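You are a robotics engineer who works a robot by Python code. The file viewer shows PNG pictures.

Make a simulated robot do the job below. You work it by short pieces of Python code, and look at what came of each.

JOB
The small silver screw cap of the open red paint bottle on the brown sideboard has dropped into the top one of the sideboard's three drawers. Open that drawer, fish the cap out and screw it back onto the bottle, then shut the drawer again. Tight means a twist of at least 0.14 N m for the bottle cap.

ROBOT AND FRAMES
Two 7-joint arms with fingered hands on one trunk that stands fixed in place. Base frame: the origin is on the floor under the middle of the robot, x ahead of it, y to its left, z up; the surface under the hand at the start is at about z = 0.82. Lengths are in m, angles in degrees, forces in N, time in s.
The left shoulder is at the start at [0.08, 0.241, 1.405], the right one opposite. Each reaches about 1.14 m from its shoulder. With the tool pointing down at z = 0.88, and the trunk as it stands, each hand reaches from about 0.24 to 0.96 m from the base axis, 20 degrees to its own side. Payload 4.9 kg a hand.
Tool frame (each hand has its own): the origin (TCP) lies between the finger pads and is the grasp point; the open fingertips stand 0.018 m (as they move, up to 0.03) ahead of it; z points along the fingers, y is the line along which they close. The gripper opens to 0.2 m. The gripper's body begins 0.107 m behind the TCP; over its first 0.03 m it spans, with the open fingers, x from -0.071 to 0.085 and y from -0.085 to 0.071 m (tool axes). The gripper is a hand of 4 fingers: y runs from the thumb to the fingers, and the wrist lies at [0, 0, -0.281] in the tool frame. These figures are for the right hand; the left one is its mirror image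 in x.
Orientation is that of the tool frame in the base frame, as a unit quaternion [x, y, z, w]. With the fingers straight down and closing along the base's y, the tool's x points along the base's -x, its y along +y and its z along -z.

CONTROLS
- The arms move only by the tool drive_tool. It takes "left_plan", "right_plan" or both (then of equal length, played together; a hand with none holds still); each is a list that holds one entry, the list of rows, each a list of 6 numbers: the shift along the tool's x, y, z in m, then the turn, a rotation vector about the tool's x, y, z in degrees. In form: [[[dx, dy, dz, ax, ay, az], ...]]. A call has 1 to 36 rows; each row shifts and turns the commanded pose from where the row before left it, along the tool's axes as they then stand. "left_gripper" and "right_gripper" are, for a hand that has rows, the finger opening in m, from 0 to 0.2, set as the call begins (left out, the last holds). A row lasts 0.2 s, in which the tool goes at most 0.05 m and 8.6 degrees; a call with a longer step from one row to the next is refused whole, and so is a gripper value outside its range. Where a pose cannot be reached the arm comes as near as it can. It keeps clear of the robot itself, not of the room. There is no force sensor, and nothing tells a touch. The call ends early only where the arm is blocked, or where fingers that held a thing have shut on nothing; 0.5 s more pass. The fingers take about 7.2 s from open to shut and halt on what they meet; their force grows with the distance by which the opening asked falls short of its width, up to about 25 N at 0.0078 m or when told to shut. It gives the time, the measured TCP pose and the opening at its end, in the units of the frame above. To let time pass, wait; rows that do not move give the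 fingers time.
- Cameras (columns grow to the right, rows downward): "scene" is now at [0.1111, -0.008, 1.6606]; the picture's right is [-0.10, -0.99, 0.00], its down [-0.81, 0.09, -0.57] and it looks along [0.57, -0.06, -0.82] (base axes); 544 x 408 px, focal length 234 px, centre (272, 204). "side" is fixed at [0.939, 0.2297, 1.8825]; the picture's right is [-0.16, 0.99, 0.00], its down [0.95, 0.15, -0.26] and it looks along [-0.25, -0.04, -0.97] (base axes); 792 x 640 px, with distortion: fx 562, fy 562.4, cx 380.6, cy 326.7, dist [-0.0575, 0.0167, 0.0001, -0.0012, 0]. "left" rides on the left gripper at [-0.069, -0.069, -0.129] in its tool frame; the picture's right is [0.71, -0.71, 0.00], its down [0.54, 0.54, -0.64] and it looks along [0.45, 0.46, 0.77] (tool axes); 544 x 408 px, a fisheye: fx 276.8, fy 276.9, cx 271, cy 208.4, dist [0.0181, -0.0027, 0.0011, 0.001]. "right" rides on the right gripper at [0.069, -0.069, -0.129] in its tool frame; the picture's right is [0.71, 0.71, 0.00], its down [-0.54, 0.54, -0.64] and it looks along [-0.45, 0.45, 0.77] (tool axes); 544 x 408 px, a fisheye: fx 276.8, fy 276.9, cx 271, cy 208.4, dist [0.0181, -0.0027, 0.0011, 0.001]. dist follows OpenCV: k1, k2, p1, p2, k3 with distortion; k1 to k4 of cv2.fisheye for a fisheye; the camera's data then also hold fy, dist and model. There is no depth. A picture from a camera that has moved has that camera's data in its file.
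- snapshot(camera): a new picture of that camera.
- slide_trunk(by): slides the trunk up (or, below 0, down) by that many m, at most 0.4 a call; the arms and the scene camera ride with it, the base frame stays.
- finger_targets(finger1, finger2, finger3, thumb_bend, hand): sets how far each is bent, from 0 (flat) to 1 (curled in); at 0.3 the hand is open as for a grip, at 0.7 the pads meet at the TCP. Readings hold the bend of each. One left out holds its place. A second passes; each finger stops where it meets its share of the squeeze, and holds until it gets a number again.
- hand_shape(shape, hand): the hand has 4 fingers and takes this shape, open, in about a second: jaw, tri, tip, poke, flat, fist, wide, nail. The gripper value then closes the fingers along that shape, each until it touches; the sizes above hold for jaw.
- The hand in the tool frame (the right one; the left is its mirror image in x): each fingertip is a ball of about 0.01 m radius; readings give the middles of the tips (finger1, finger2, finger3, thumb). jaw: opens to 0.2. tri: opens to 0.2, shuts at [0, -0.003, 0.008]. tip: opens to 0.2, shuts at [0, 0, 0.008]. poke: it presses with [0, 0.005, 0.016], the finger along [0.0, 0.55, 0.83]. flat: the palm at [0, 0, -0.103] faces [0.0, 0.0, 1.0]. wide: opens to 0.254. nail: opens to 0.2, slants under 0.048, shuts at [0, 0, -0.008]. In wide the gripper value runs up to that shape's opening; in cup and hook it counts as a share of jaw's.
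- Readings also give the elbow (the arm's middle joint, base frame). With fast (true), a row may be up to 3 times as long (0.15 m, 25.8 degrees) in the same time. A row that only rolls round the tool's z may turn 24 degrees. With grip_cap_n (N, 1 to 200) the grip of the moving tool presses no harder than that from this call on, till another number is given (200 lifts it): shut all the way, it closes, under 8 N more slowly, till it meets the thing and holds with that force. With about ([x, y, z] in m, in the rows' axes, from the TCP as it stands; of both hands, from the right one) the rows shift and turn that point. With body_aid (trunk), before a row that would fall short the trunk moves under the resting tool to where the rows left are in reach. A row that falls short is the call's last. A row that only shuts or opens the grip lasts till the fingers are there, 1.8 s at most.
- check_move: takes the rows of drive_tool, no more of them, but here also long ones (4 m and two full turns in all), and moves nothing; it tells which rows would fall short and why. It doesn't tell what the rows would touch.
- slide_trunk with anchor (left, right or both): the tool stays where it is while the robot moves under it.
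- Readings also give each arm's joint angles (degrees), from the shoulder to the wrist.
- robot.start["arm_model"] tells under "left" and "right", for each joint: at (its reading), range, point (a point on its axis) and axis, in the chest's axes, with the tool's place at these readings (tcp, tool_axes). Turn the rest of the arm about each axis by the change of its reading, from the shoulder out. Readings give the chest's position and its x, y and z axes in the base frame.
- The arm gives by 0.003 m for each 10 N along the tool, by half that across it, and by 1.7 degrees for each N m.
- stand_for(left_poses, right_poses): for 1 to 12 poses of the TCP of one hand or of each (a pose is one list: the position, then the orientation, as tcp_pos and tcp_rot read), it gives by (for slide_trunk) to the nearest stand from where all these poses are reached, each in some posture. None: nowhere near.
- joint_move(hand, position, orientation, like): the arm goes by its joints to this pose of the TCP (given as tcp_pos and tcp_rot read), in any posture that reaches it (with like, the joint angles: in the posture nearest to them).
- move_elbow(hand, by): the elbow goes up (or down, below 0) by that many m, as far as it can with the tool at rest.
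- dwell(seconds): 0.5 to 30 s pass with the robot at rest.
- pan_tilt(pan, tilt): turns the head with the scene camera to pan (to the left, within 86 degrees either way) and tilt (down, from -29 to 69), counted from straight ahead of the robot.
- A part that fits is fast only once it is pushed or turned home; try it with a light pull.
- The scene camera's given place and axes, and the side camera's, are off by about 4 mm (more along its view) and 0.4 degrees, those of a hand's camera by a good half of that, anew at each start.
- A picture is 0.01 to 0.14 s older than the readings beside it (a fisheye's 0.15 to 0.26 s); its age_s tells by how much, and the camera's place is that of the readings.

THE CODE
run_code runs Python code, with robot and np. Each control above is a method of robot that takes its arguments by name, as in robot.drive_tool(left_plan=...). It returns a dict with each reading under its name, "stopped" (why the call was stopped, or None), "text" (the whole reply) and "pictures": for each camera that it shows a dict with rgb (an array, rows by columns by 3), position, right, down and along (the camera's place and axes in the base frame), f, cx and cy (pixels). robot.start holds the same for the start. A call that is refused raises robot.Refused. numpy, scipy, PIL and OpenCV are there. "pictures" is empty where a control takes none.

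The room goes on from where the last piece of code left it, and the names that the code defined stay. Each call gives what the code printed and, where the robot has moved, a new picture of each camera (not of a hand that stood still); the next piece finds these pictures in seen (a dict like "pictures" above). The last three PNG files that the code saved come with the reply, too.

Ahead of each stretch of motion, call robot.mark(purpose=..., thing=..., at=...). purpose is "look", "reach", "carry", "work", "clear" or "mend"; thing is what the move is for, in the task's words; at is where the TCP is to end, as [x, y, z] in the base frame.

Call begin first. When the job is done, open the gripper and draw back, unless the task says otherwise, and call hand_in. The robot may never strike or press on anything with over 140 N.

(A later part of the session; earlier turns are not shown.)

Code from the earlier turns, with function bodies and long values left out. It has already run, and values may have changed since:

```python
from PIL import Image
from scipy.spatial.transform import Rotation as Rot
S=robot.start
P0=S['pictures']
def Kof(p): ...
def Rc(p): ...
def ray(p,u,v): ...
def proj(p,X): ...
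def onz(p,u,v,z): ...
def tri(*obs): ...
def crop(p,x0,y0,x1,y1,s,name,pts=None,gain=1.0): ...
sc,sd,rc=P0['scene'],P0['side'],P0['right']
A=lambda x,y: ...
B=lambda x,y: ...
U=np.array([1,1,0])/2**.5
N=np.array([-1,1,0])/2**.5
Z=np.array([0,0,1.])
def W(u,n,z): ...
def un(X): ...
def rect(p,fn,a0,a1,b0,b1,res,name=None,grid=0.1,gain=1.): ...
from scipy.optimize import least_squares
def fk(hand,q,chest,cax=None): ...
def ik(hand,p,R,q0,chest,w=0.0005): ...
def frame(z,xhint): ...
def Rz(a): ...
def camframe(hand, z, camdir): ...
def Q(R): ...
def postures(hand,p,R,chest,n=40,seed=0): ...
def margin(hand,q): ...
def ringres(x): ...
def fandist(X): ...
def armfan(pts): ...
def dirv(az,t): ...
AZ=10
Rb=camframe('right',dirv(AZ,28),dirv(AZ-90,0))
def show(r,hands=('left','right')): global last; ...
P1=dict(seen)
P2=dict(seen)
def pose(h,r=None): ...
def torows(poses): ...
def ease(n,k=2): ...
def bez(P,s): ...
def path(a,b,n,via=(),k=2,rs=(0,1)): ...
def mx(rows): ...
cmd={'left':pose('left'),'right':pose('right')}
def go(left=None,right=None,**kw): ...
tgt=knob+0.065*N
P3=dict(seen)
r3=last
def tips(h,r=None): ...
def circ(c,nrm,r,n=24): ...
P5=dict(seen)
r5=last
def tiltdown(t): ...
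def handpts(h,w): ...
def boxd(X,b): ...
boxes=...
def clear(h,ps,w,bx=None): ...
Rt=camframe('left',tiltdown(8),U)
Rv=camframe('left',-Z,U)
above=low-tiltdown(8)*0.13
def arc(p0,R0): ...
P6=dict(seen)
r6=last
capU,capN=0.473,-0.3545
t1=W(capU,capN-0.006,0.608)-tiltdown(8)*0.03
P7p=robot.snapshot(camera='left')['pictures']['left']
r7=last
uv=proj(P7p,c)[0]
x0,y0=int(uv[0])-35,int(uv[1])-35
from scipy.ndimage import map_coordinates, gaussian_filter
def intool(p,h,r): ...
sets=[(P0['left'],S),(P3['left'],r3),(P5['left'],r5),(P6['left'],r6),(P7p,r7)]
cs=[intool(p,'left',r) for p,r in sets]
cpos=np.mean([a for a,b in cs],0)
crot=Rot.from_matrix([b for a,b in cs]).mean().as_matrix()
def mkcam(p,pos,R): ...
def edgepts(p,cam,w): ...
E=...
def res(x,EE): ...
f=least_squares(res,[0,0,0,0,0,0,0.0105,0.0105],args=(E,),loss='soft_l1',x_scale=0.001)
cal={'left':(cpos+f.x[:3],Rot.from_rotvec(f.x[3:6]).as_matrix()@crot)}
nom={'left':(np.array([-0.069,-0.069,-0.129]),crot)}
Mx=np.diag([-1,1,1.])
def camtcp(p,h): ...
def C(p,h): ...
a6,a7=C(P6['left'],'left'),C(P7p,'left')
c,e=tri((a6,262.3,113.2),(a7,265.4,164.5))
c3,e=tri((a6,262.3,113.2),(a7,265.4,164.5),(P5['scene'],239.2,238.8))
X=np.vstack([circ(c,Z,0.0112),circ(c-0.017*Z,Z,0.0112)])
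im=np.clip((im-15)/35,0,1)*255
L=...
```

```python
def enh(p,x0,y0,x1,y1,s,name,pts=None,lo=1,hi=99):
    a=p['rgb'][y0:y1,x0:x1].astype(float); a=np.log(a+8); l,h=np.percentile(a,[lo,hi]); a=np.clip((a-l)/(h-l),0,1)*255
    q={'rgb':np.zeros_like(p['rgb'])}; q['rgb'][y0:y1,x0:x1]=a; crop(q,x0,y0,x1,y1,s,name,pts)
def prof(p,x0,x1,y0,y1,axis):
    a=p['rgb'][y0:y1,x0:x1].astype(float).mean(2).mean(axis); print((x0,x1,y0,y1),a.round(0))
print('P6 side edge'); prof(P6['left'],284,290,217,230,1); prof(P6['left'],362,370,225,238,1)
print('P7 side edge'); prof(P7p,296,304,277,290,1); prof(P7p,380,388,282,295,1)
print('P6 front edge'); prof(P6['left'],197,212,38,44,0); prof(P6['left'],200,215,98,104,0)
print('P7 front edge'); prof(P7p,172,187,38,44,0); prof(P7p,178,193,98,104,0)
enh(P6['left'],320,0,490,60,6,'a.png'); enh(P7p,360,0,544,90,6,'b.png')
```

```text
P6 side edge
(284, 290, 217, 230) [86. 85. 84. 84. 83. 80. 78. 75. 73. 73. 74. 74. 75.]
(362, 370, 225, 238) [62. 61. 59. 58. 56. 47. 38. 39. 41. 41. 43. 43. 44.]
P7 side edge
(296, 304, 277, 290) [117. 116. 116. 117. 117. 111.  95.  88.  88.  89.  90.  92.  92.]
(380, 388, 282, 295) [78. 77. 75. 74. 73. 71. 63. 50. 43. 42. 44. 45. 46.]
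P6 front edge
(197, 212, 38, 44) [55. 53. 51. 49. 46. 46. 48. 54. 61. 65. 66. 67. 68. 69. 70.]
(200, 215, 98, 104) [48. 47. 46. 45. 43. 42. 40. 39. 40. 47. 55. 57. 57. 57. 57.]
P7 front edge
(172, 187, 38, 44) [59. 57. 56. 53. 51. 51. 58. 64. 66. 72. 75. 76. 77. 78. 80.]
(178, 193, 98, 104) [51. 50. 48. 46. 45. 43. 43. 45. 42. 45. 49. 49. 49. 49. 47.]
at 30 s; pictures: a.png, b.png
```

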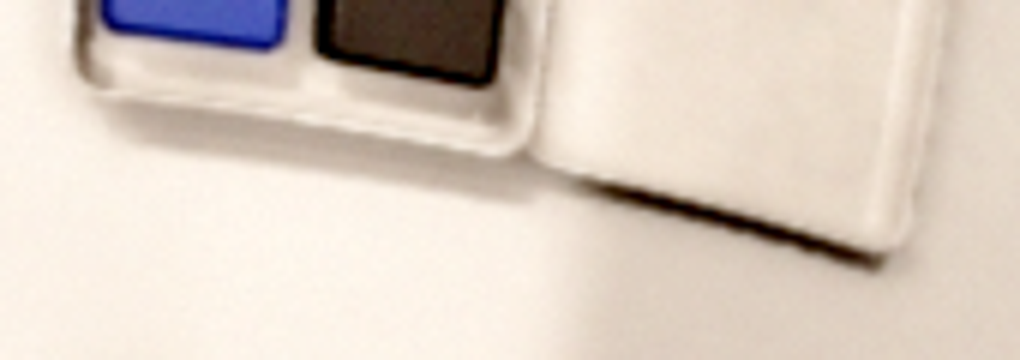

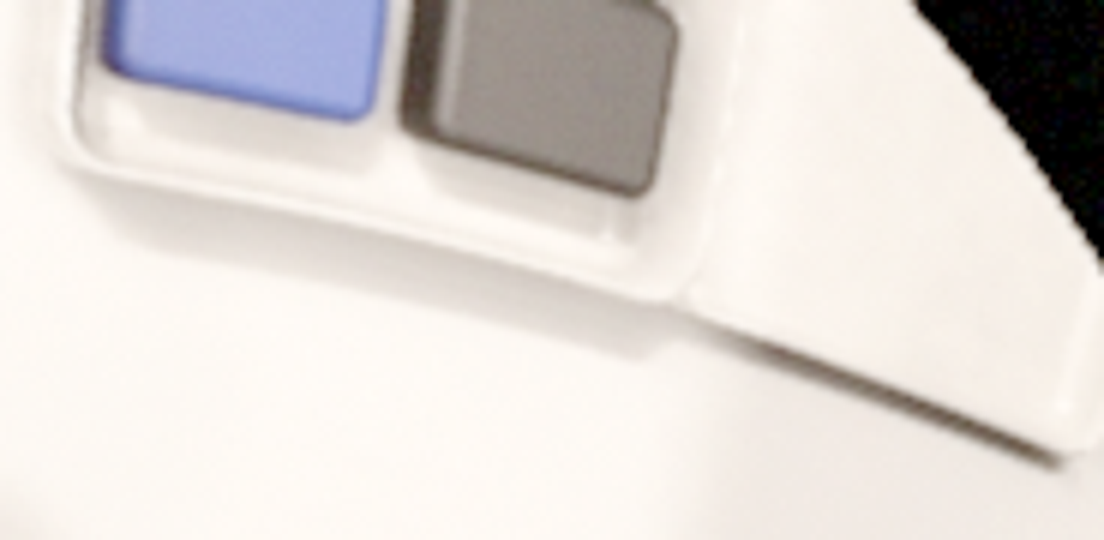

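```python
def shifted(p,d,w):
    return mkcam(p,p['position']+d,Rot.from_rotvec(w).as_matrix()@Rc(p))
def bres(x):
    zf,us,nf,zc,zp=x[:5]; A6=shifted(a6,x[5:8],x[8:11]); A7=a7; r=[]
    for p,pts in ((A6,[(286.5,222.5),(365.5,230)]),(A7,[(299.5,282.5),(383.5,288.5)])):
        r+=[(onz(p,*q,zf)@U-us)/0.0008 for q in pts]
    for p,pts in ((A6,[(204.2,40.5),(209.1,100.5)]),(A7,[(178.8,40.5),(186,100.5)])):
        r+=[(onz(p,*q,zf)@N-nf)/0.0008 for q in pts]
    r+=list((onz(A6,319.5+880/6,265/6-.5,zf)-onz(A7,359.5+1060/6,467/6-.5,zf))[:2]/0.0008)
    r+=list((onz(A6,262.0,113.5,zc)-onz(A7,265.4,164.5,zc))[:2]/0.0006)
    for a,b in (((490,85),(643,194)),((276,48),(366,120))):
        r+=list((onz(A6,319.5+a[0]/6,a[1]/6-.5,zp)-onz(A7,359.5+b[0]/6,b[1]/6-.5,zp))[:2]/0.0005)
    return np.r_[r,(zc-zf-0.0155)/0.0015,x[5:8]/0.0012,x[8:11]/0.002]
f=least_squares(bres,np.r_[0.585,0.317,-0.294,0.6,0.595,np.zeros(6)],x_scale=0.001)
print(f.x,np.sqrt(np.diag(np.linalg.inv(f.jac.T@f.jac))),f.fun)
print(un(onz(a7,265.4,164.5,f.x[3])))
```

```text
[ 0.5862  0.3152 -0.2939  0.6008  0.5964 -0.0008 -0.0002  0.0001 -0.0003  0.0009 -0.0011] [0.0028 0.0039 0.0014 0.003  0.0032 0.0006 0.0006 0.0012 0.0018 0.0017 0.0018] [ 0.1412  0.2237 -0.8836  0.5187 -0.7593 -0.4184  0.6663  0.5114  0.3174  0.441  -1.1206 -0.5392  0.5507 -0.3609 -0.2055  0.9715 -0.6564 -0.6994 -0.1865
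  0.0493 -0.1445  0.4371 -0.5646]
[ 0.4692 -0.3531  0.6008]
at 30 s; pictures: none, as the robot has not moved
```

```python
st=camtcp(P7p,'left')
r=go(left=path(st,(W(0.470,-0.3585,0.6105),Rt),5,k=1),left_gripper=0.035)
robot.mark(purpose='reach',thing='silver screw cap',at=W(0.470,-0.375,0.607).tolist())
r=go(left=path(cmd['left'],(W(0.470,-0.375,0.607),Rv),7,k=3),left_gripper=0.028)
P8p=robot.snapshot(camera='left')['pictures']['left']; a8=C(P8p,'left'); print(un(camtcp(P8p,'left')[0]))
t,R=camtcp(P8p,'left'); cc=np.r_[t[:2],0.602]
enh(P8p,225,150,320,245,10,'a.png',pts=proj(a8,circ(cc,Z,0.011)))
```

```text
left (5, np.float64(0.0073), np.float64(0.08))
t 31.7 stopped None
left [0.5853 0.0805 0.6113] un [ 0.4708 -0.3569  0.6113] z [-0.0946  0.0973 -0.9908] w 0.035 
   q [-70.6, 55.6, 105.0, 87.3, -62.5, -78.5, 155.8] elbow [0.2394, -0.0878, 1.0135]
left err [-0.0005  0.0017  0.0008] [-0.0581 -0.2277  0.0728] tips [[-0.0272, -0.0003, 0.0083], [-0.0001, 0.0272, 0.0079], [0.0272, 0.0003, 0.0075], [-0.0002, -0.0269, 0.0082]]
left (7, np.float64(0.0042), np.float64(2.0))
t 33.6 stopped None
left [0.5977 0.0701 0.6078] un [ 0.4722 -0.3731  0.6078] z [ 0.0028  0.0028 -1.    ] w 0.0311 
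   q [-71.6, 55.9, 107.3, 90.6, -54.5, -75.8, 151.4] elbow [0.2341, -0.0901, 1.0139]
left err [0.0002 0.0029 0.0008] [ 0.1621 -0.1621  0.3242] tips [[-0.0187, 0.0001, 0.0045], [-0.0005, 0.0194, 0.0048], [0.0187, 0.0003, 0.0049], [0.0006, -0.0203, 0.0062]]
[ 0.4708 -0.3756  0.6089]
at 34 s; pictures: scene, left, side, a.png
```

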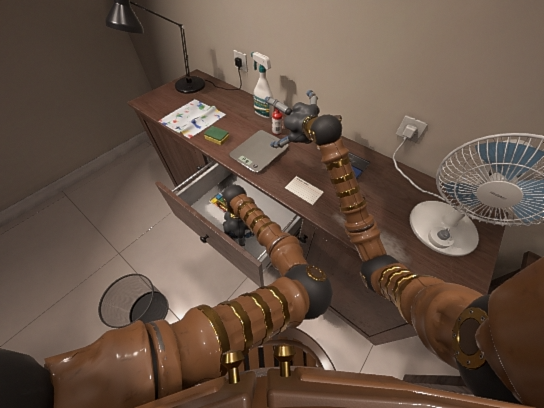

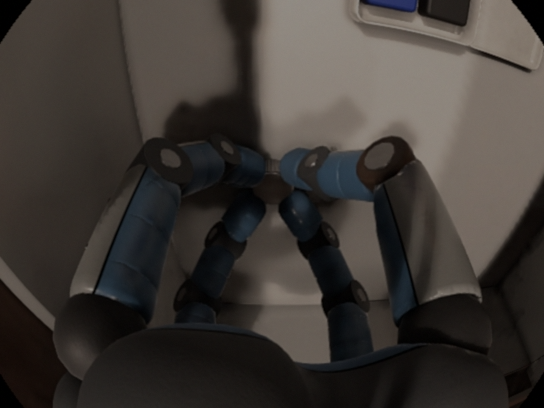

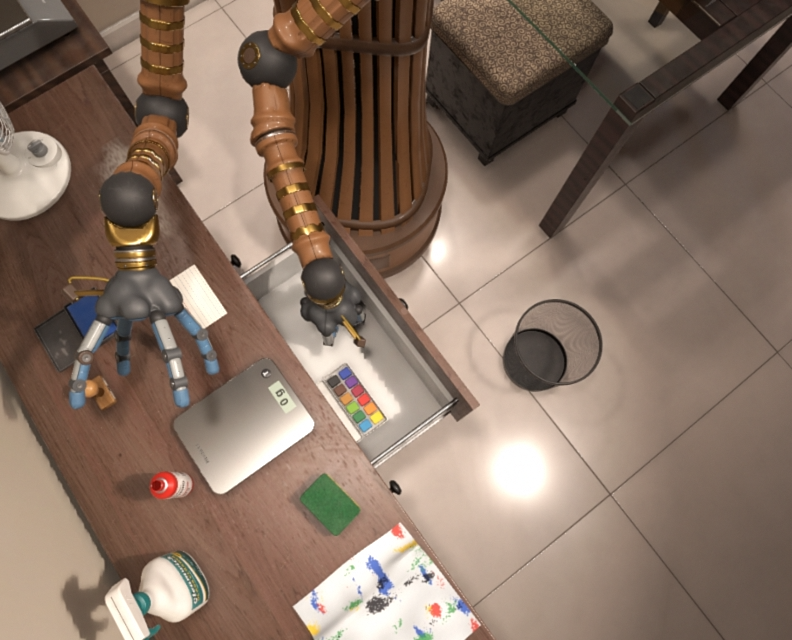

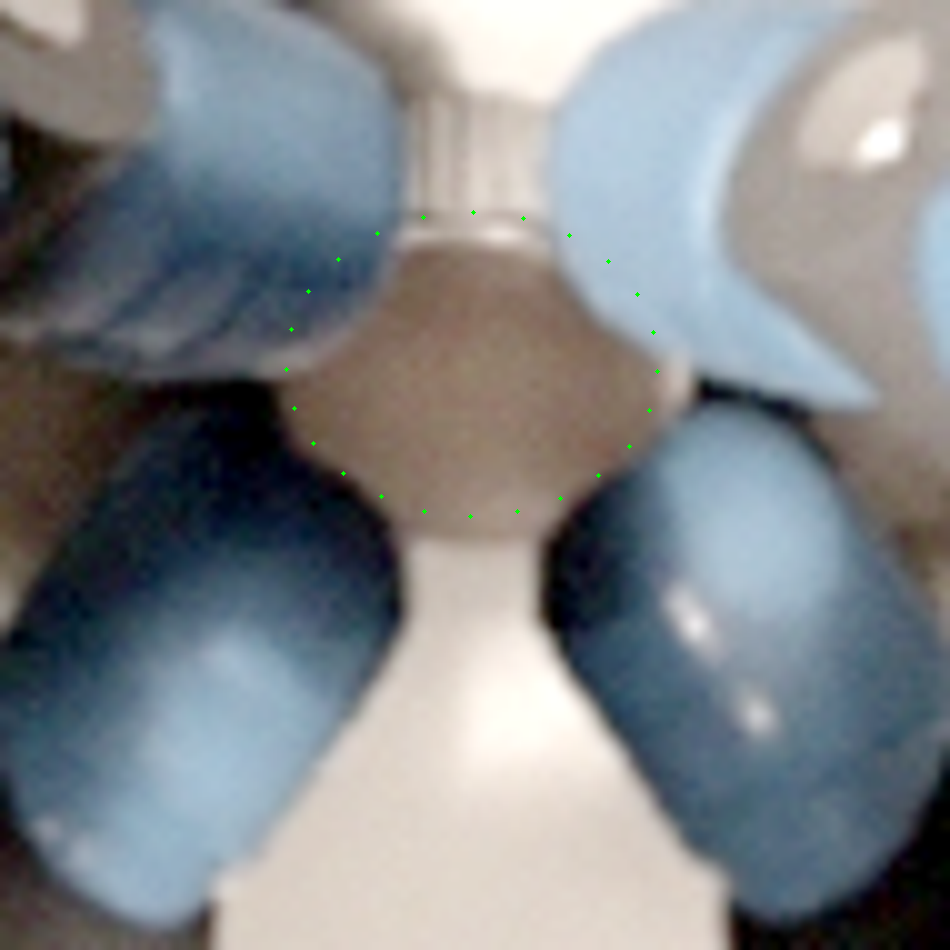

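```python
def avg(camn,n=6):
    ps=[robot.snapshot(camera=camn) for i in range(n)]
    p=dict(ps[-1]['pictures'][camn]); p['rgb']=np.mean([q['pictures'][camn]['rgb'].astype(float) for q in ps],0); return p,ps[-1]
def enh(p,x0,y0,x1,y1,s,name,pts=None,lo=1,hi=99):
    a=p['rgb'][y0:y1,x0:x1].astype(float); a=np.log(a+8); l,h=np.percentile(a,[lo,hi]); a=np.clip((a-l)/(h-l),0,1)*255
    q={'rgb':np.zeros(p['rgb'].shape,np.uint8)}; q['rgb'][y0:y1,x0:x1]=a; crop(q,x0,y0,x1,y1,s,name,pts)
P8a,rr=avg('left'); print(last['text'])
tc=mkcam(P8a,*cal['left'])
X=np.vstack([last['left_fingertips'],circ(np.array([0,0,0.0054]),Z,0.012),circ(np.array([0,0,0.021]),Z,0.012)])
enh(P8a,215,135,335,245,9,'a.png',pts=proj(tc,X))
enh(P8a,120,70,430,290,4,'b.png')
Ps,_=avg('scene',3)
crop(Ps,210,205,270,265,14,'c.png',gain=1.5)
```

```text
time: 33.6
left_tcp_pos: [0.5977, 0.0701, 0.6078]
left_tcp_rot: [0.709, -0.705, 0.0, -0.002]
left_gripper_width: 0.0311
left_shape: jaw
left_bend: [0.68, 0.68, 0.67, 0.64]
left_fingertips: [[-0.0187, 0.0001, 0.0045], [-0.0005, 0.0194, 0.0048], [0.0187, 0.0003, 0.0049], [0.0006, -0.0203, 0.0062]]
left_joint angles: [-71.6, 55.9, 107.3, 90.6, -54.5, -75.8, 151.4]
left_elbow: [0.2341, -0.0901, 1.0139]
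right_tcp_pos: [0.8445, -0.1569, 0.9989]
right_tcp_rot: [-0.396, 0.76, -0.152, 0.492]
right_gripper_width: 0.1998
right_shape: jaw
right_bend: [0.3, 0.3, 0.3, 0.3]
right_fingertips: [[0.1105, 0.0, 0.0075], [0.0003, 0.1086, 0.0075], [-0.1092, -0.0008, 0.0077], [0.0002, -0.1107, 0.0077]]
right_joint angles: [29.7, 26.2, -42.2, 114.0, 9.2, -70.9, -122.9]
right_elbow: [0.291, -0.3283, 0.8886]
left joints allow a turn about the tool's z of: [360.0, -30.0]
trunk travel left (down, up): [-0.293, 0.547]
chest position: [0.0037, -0.0029, 1.2756]
chest axes: [[1.0, 0.0, -0.0036], [0.0, 1.0, 0.0015], [0.0036, -0.0015, 1.0]]
head pan, tilt: [-6.0, 54.7]
at 34 s; pictures: a.png, b.png, c.png
```

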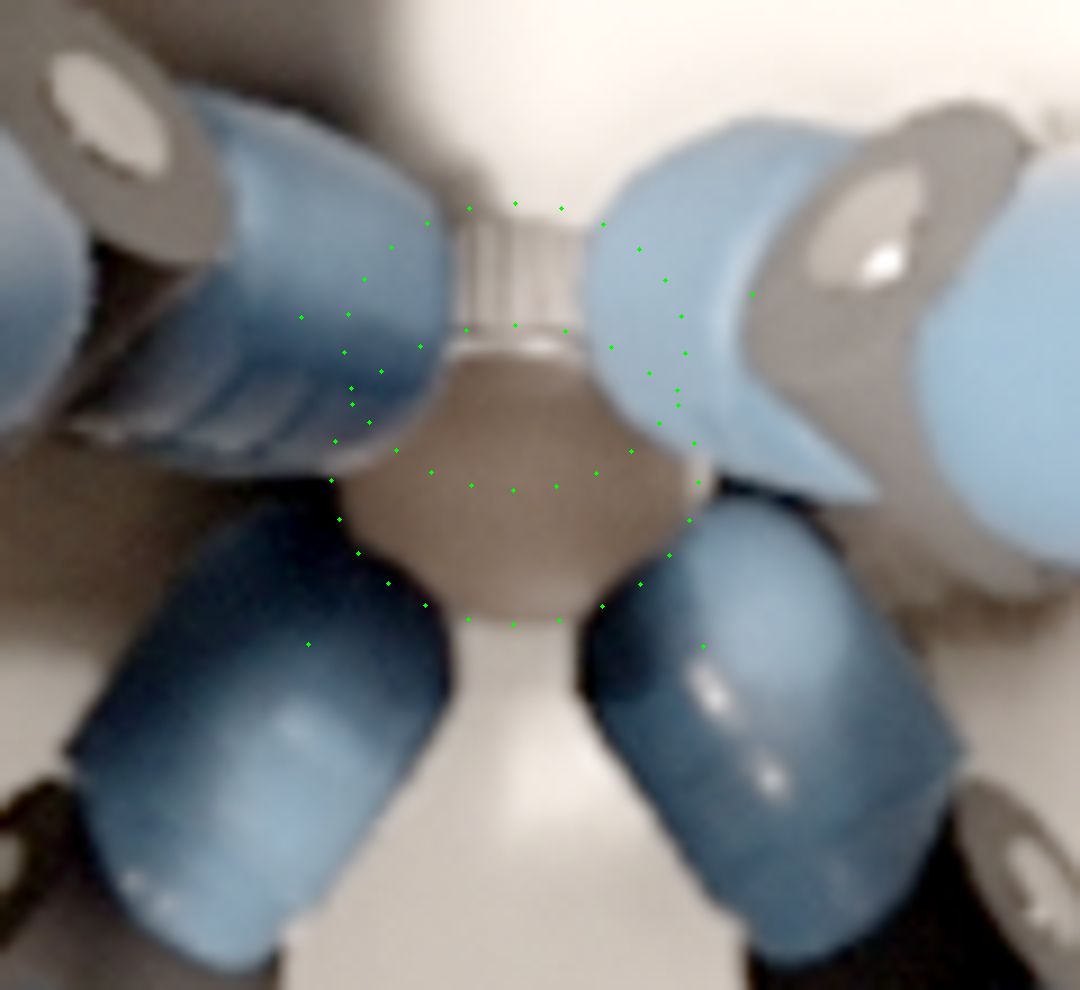

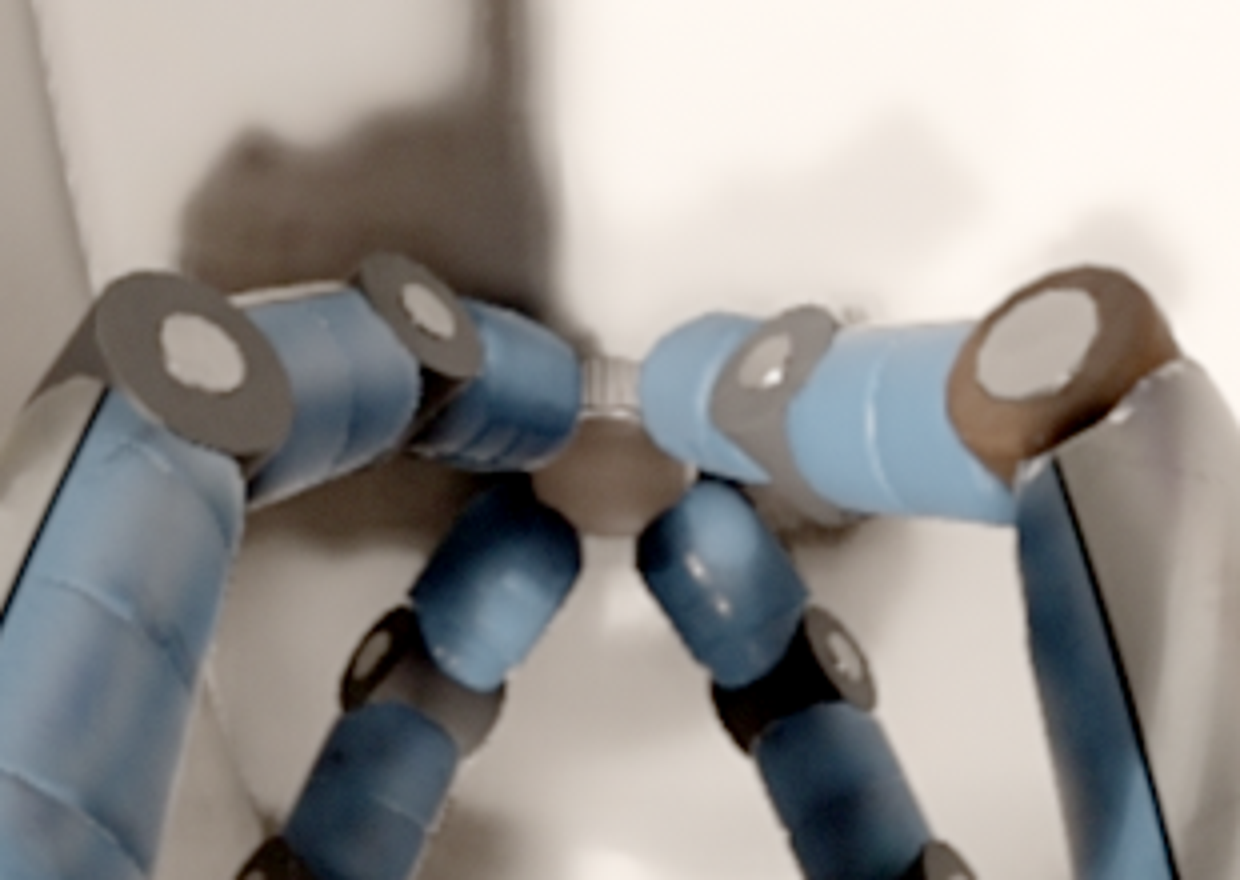

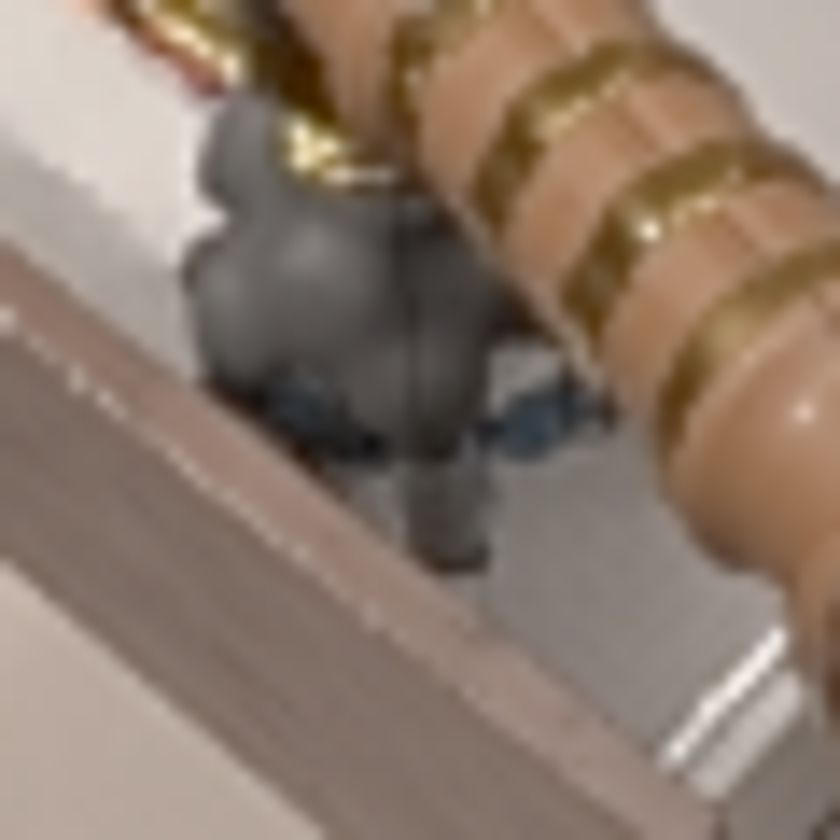

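```python
tg=cmd['left'][0]-0.004*Z
robot.mark(purpose='reach',thing='silver screw cap',at=tg.tolist())
r=go(left=path(cmd['left'],(tg,Rv),3,k=1),left_gripper=0.036)
P9a,rr=avg('left'); print(un(camtcp(P9a,'left')[0]),r['left_bend'])
tc=mkcam(P9a,*cal['left'])
X=np.vstack([last['left_fingertips'],circ(np.array([0,0,0.004]),Z,0.012),circ(np.array([0,0,0.019]),Z,0.012)])
enh(P9a,215,135,335,245,9,'a.png',pts=proj(tc,X))
enh(P9a,120,70,430,290,4,'b.png')
```

```text
left (3, np.float64(0.002), np.float64(0.0))
t 34.5 stopped None
left [0.5988 0.0688 0.6057] un [ 0.4721 -0.3748  0.6057] z [ 0.0042  0.0014 -1.    ] w 0.0358 
   q [-71.5, 55.7, 107.5, 90.2, -54.2, -75.4, 151.4] elbow [0.2305, -0.0906, 1.0102]
left err [0.0013 0.0016 0.0027] [ 0.081  -0.2429  0.2429] tips [[-0.0219, 0.0003, 0.0057], [-0.0002, 0.0219, 0.0046], [0.0209, -0.0002, 0.0055], [-0.0001, -0.0206, 0.0047]]
[ 0.4719 -0.3747  0.6053] [0.66, 0.67, 0.66, 0.63]
at 35 s; pictures: scene, left, side, a.png, b.png
```

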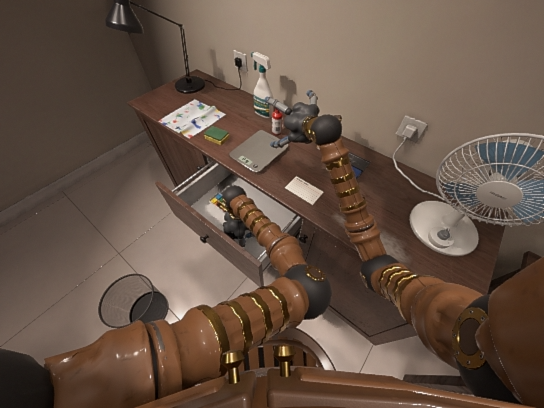

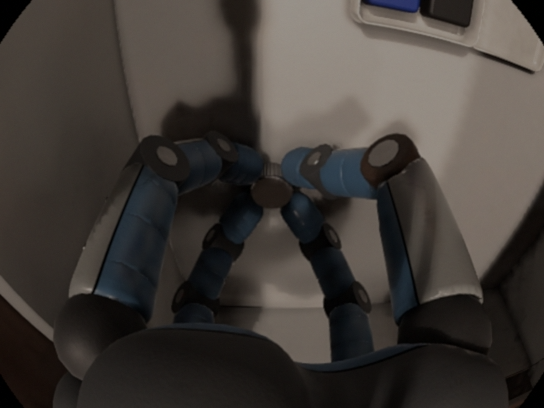

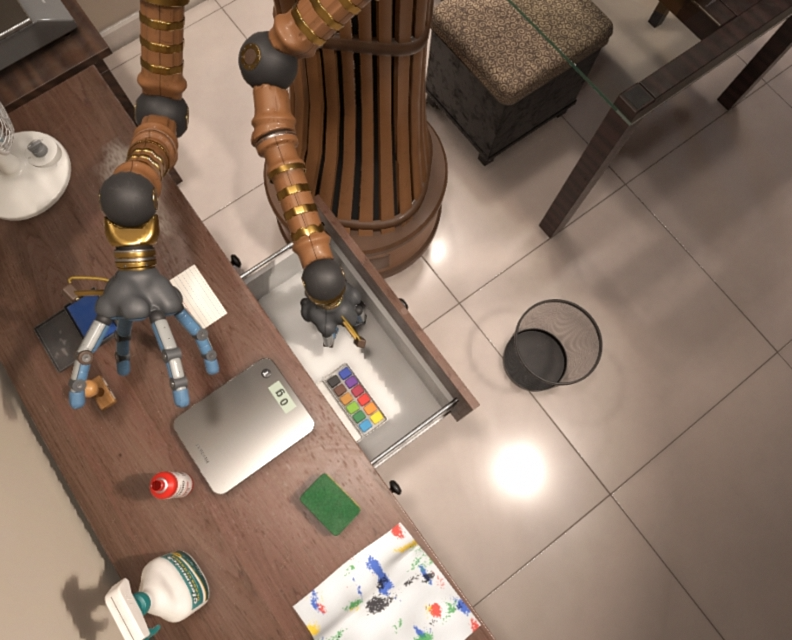

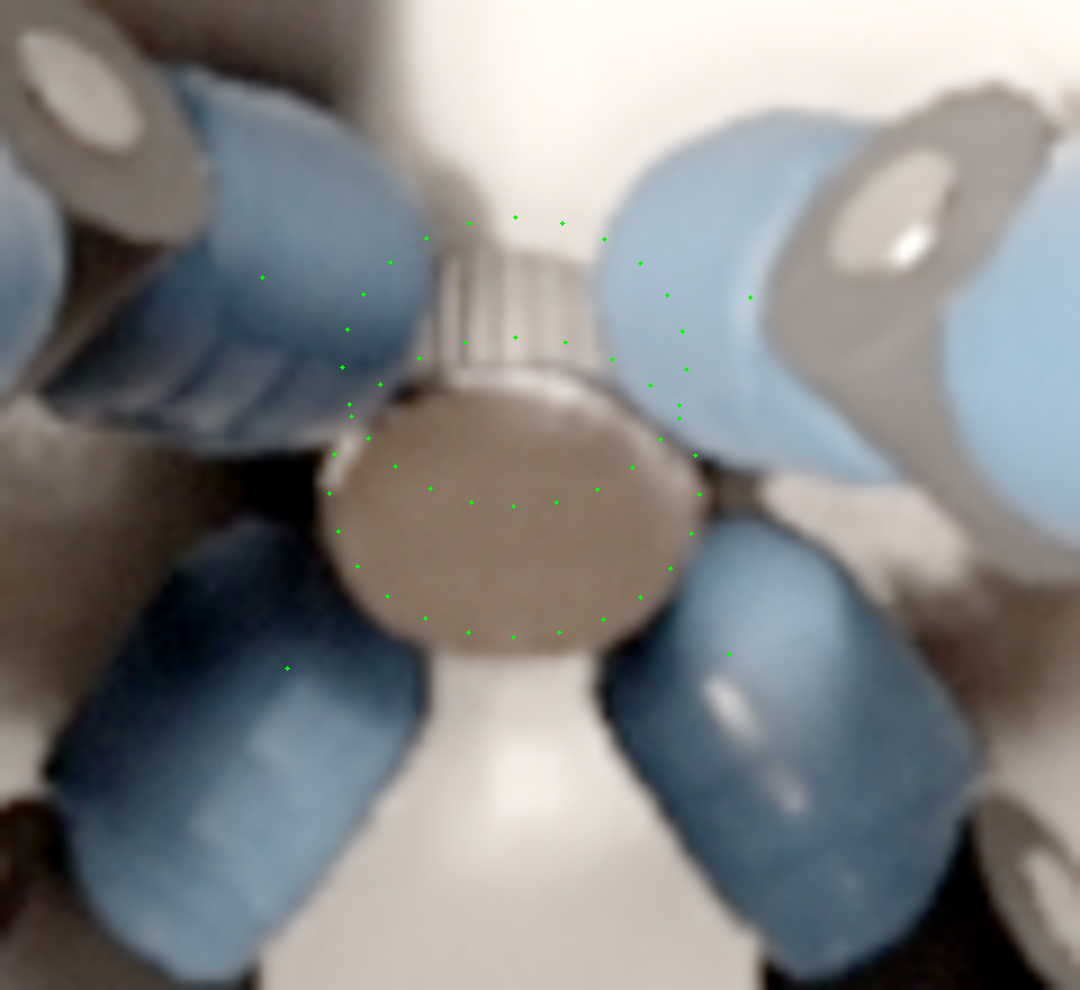

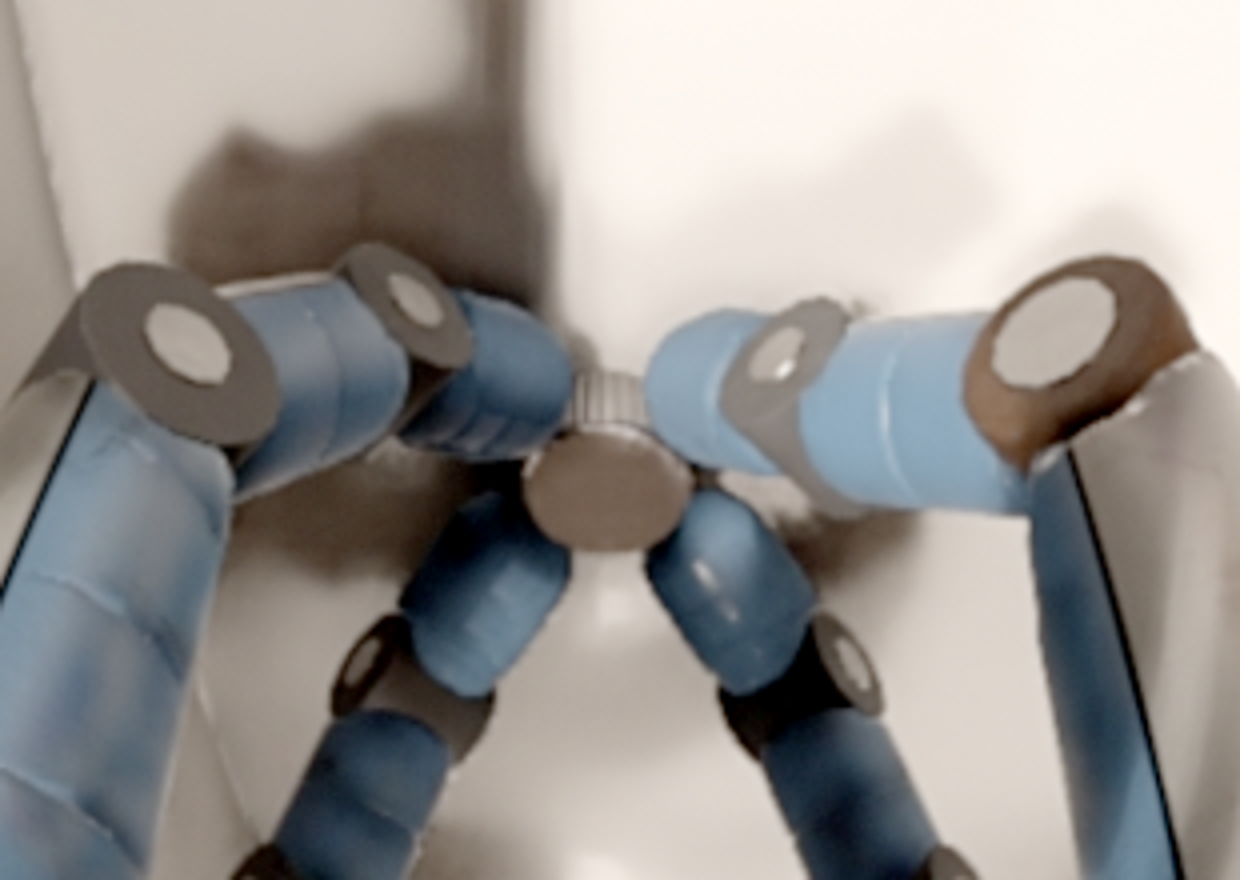

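```python
r=go(left=[cmd['left']]*2,left_gripper=0.0,grip_cap_n=14)
robot.mark(purpose='carry',thing='silver screw cap',at=W(0.46,-0.64,0.96).tolist())
r=go(left=path(cmd['left'],(W(0.470,-0.382,0.63),Rv),4,k=1))
P10a,rr=avg('left'); print(un(camtcp(P10a,'left')[0]),r['left_bend'])
tc=mkcam(P10a,*cal['left'])
X=np.vstack([last['left_fingertips'],circ(np.array([0,0,0.002]),Z,0.012),circ(np.array([0,0,0.016]),Z,0.012)])
enh(P10a,215,135,335,245,9,'a.png',pts=proj(tc,X))
```

```text
left (1, np.float64(0.0), np.float64(0.0))
t 36.3 stopped None
left [0.6001 0.0683 0.6058] un [ 0.4726 -0.376   0.6058] z [ 0.0099  0.0014 -0.9999] w 0.0293 
   q [-71.6, 55.7, 107.4, 90.4, -54.1, -75.3, 151.3] elbow [0.2296, -0.0922, 1.0141]
left err [0.0026 0.0011 0.0028] [ 0.081  -0.5673  0.1621] tips [[-0.0189, 0.001, 0.005], [0.0009, 0.0149, 0.0056], [0.0187, 0.0003, 0.0055], [0.0001, -0.0226, 0.0058]]
left (4, np.float64(0.0093), np.float64(0.0))
t 37.6 stopped None
left [0.6029 0.0637 0.6295] un [ 0.4714 -0.3813  0.6295] z [-0.      0.0028 -1.    ] w 0.0274 
   q [-71.8, 57.3, 106.1, 92.2, -55.8, -77.5, 151.2] elbow [0.2312, -0.1006, 1.0238]
left err [ 0.0004  0.0015 -0.0005] [0.1621 0.     0.1621] tips [[-0.0198, -0.0003, 0.0056], [0.0009, 0.0149, 0.0056], [0.0187, 0.0003, 0.0055], [0.0001, -0.0237, 0.0076]]
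[ 0.4706 -0.381   0.6293] [0.68, 0.69, 0.67, 0.64]
at 38 s; pictures: scene, left, side, a.png
```

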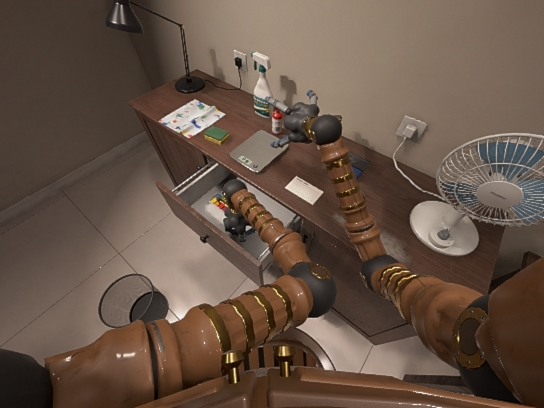

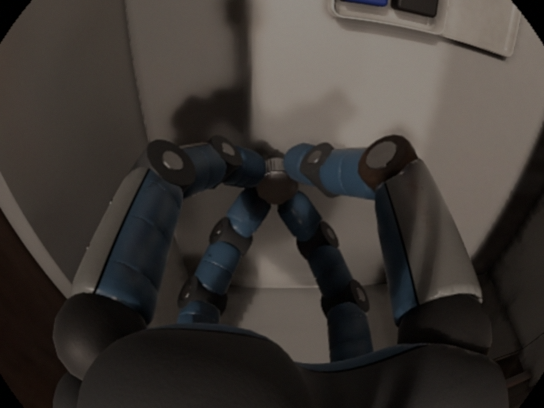

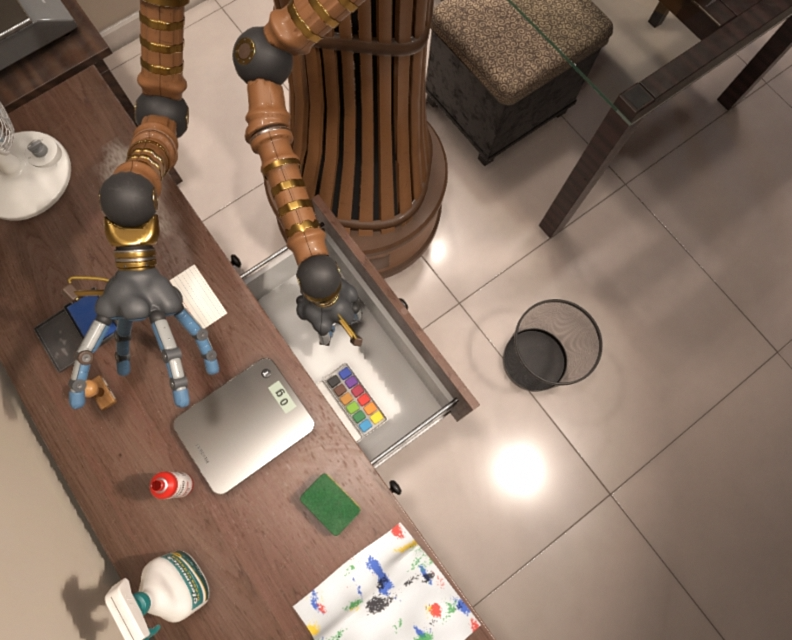

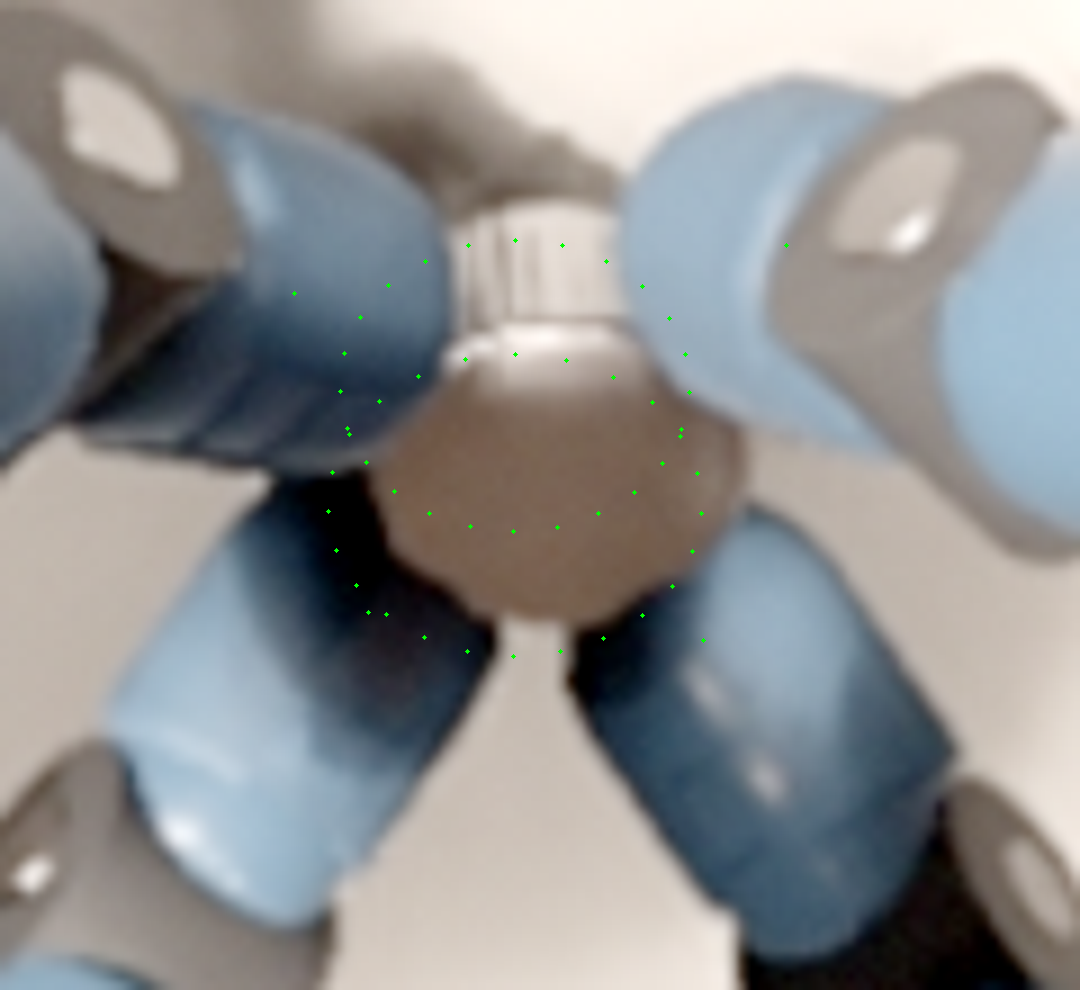

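```python
P11r,rr=avg('right',4); P11s,_=avg('side',4)
m,e=tri((P1['right'],314.5+198/10,49.5+378/10),(P2['right'],231.5+148/10,54.5+447/10),(P0['right'],200.8,260.7)); print('mouth',m,e)
m2,e=tri((P1['right'],314.5+198/10,49.5+378/10),(P2['right'],231.5+148/10,54.5+447/10),(P0['right'],200.8,260.7),(sd,155.8,485.1)); print('mouth',m2,e)
def bottle(b,z0,Rb_=0.0235,hb=0.094,hs=0.108,ht=0.123,rn=0.0095,ax=Z):
    b=np.r_[b[:2],z0]; return np.vstack([circ(b,ax,Rb_),circ(b+hb*ax,ax,Rb_),circ(b+hs*ax,ax,rn,16),circ(b+ht*ax,ax,rn,16)])
scl=np.array([W(u,-0.765,0.837) for u in np.arange(0.53,0.68,0.01)]+[W(0.515,n,0.837) for n in np.arange(-0.75,-0.55,0.01)])
crop(P2['right'],232,55,432,175,6,'a.png',pts=proj(P2['right'],np.vstack([bottle(m2,0.819),scl])))
crop(P1['right'],315,50,435,140,10,'b.png',pts=proj(P1['right'],np.vstack([bottle(m2,0.819),scl])))
crop(P11s,140,440,230,515,12,'c.png',pts=proj(sd,np.vstack([bottle(m2,0.819),scl])))
```

```text
mouth [ 1.0132 -0.1275  0.9409] [0.003, 0.0005, 0.0034]
mouth [ 1.0125 -0.1283  0.9417] [0.0029, 0.0003, 0.0035, 0.001]
at 38 s; pictures: a.png, b.png, c.png
```

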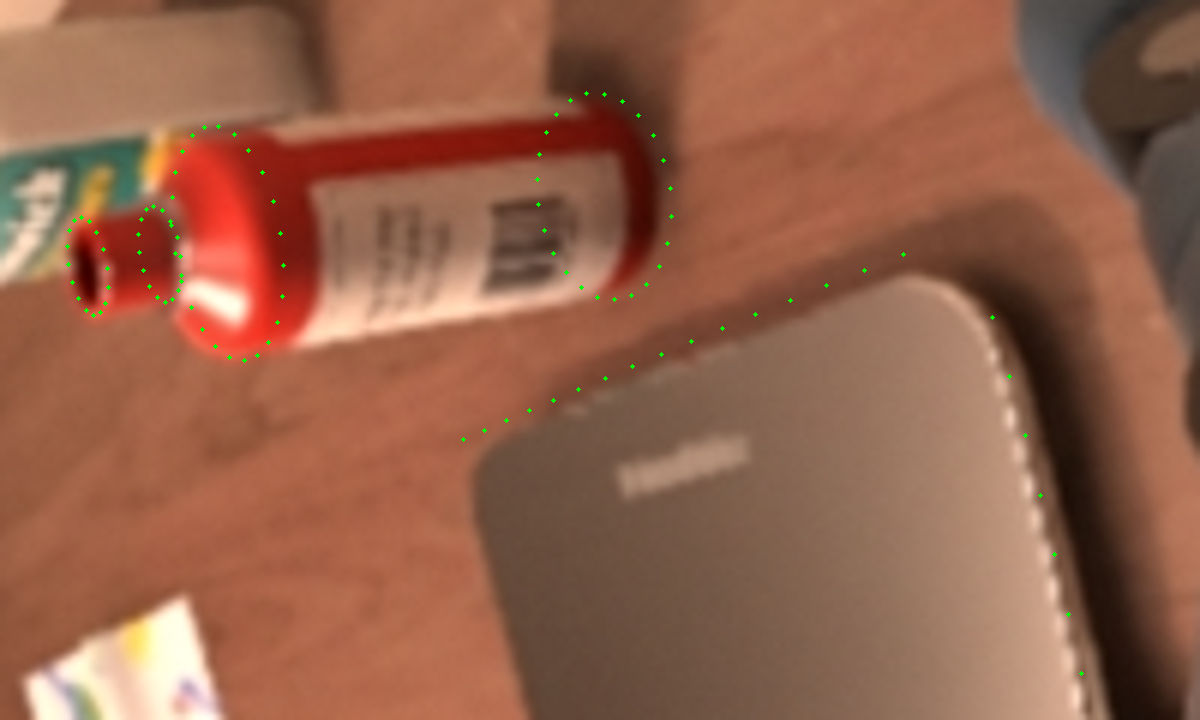

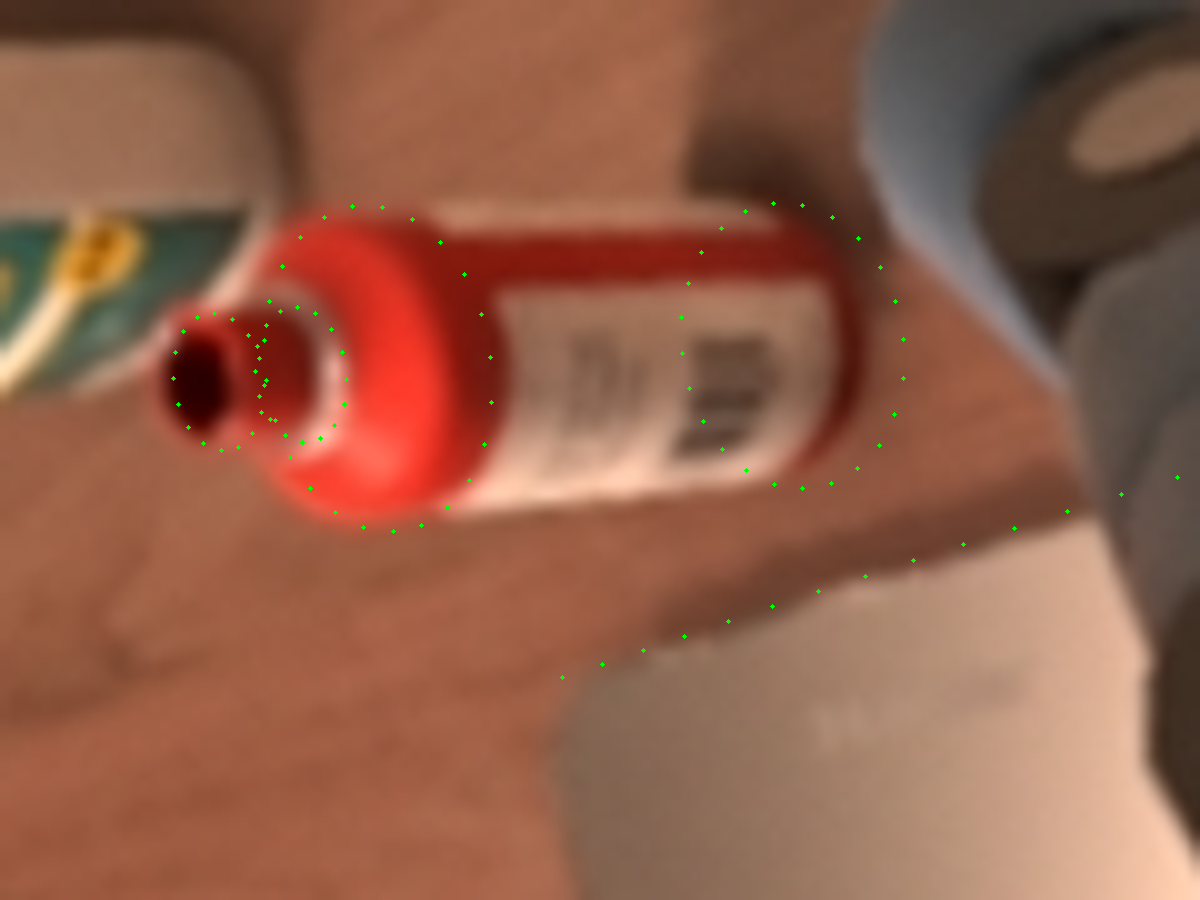

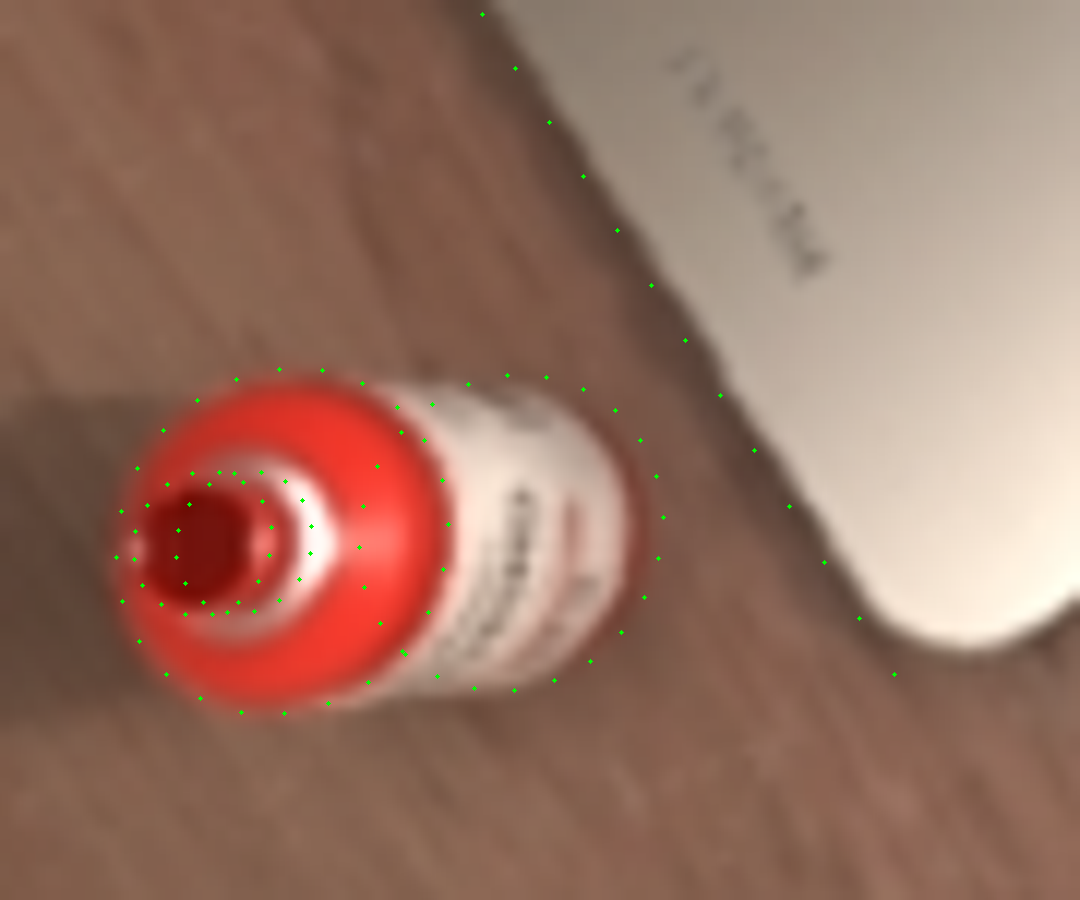

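```python
bot=np.array([1.0125,-0.128,0.82]); dz_=dirv(AZ,28)
gb=np.r_[bot[:2],0.884]-0.007*dz_
boxes['scale']=[[0.515,0.685],[-0.763,-0.543],[0.82,0.838]]
rbox={'top':boxes['top'],'scale':boxes['scale'],'stamp':[[0.35,0.425],[-0.87,-0.825],[0.82,0.895]],'spray':[[0.72,0.84],[-0.92,-0.85],[0.82,1.1]]}
stR=camtcp(P11r,'right'); print(stR[0],pose('right',rr)[0],camtcp(P2['right'],'right')[0])
stR=((stR[0]+pose('right',rr)[0]+camtcp(P2['right'],'right')[0])/3,stR[1])
pre=gb-0.05*dirv(AZ,0)+0.018*Z
psR=path(stR,(pre,Rb),19,via=[pre-0.05*dirv(AZ,0)+0.07*Z])
ws=np.maximum(0.2-np.arange(20)*0.2*0.2/7.2,0.095)
print([clear('right',[p],w,rbox)['scale'] for p,w in zip(psR,ws)],min(clear('right',[p],w,rbox)['stamp'] for p,w in zip(psR,ws)))
print(clear('right',[(gb+0.008*Z,Rb)],0.095,rbox),clear('right',[(gb,Rb)],0.075,rbox))
work=W(0.452,-0.64,0.82); print(work)
Rw=camframe('left',-Z,dirv(22,0))
wait=W(0.48,-0.43,0.97)
psL=path(cmd['left'],(wait,Rw),19,via=[W(0.47,-0.39,0.72),W(0.47,-0.385,0.93)],rs=(0.5,1))
print(clear('left',psL,0.03))
print(robot.check_move(left_plan=[torows(psL)],right_plan=[torows(psR)])['text'])
gw=gb+work-bot
print(robot.check_move(right_plan=[torows([stR,(pre,Rb),(gb,Rb),(gb+0.03*Z,Rb),(gw+0.03*Z,Rb),(gw,Rb),(gw,Rb),(gw,Rb)])],left_plan=[torows([cmd['left']]+[(wait,Rw)]*5+[(work+0.17*Z,Rw),(work+0.125*Z,Rw)])])['text'])
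```

```text
Traceback (most recent call last):
  File "code32", line 6, in <module>
    stR=camtcp(P11r,'right'); print(stR[0],pose('right',rr)[0],camtcp(P2['right'],'right')[0])
                                           ~~~~^^^^^^^^^^^^
  File "code11", line 7, in pose
    r=r or last; return np.array(r[h+'_tcp_pos']),Rot.from_quat(r[h+'_tcp_rot']).as_matrix()
                                 ~^^^^^^^^^^^^^^
KeyError: 'right_tcp_pos'
at 38 s; pictures: none, as the robot has not moved
```

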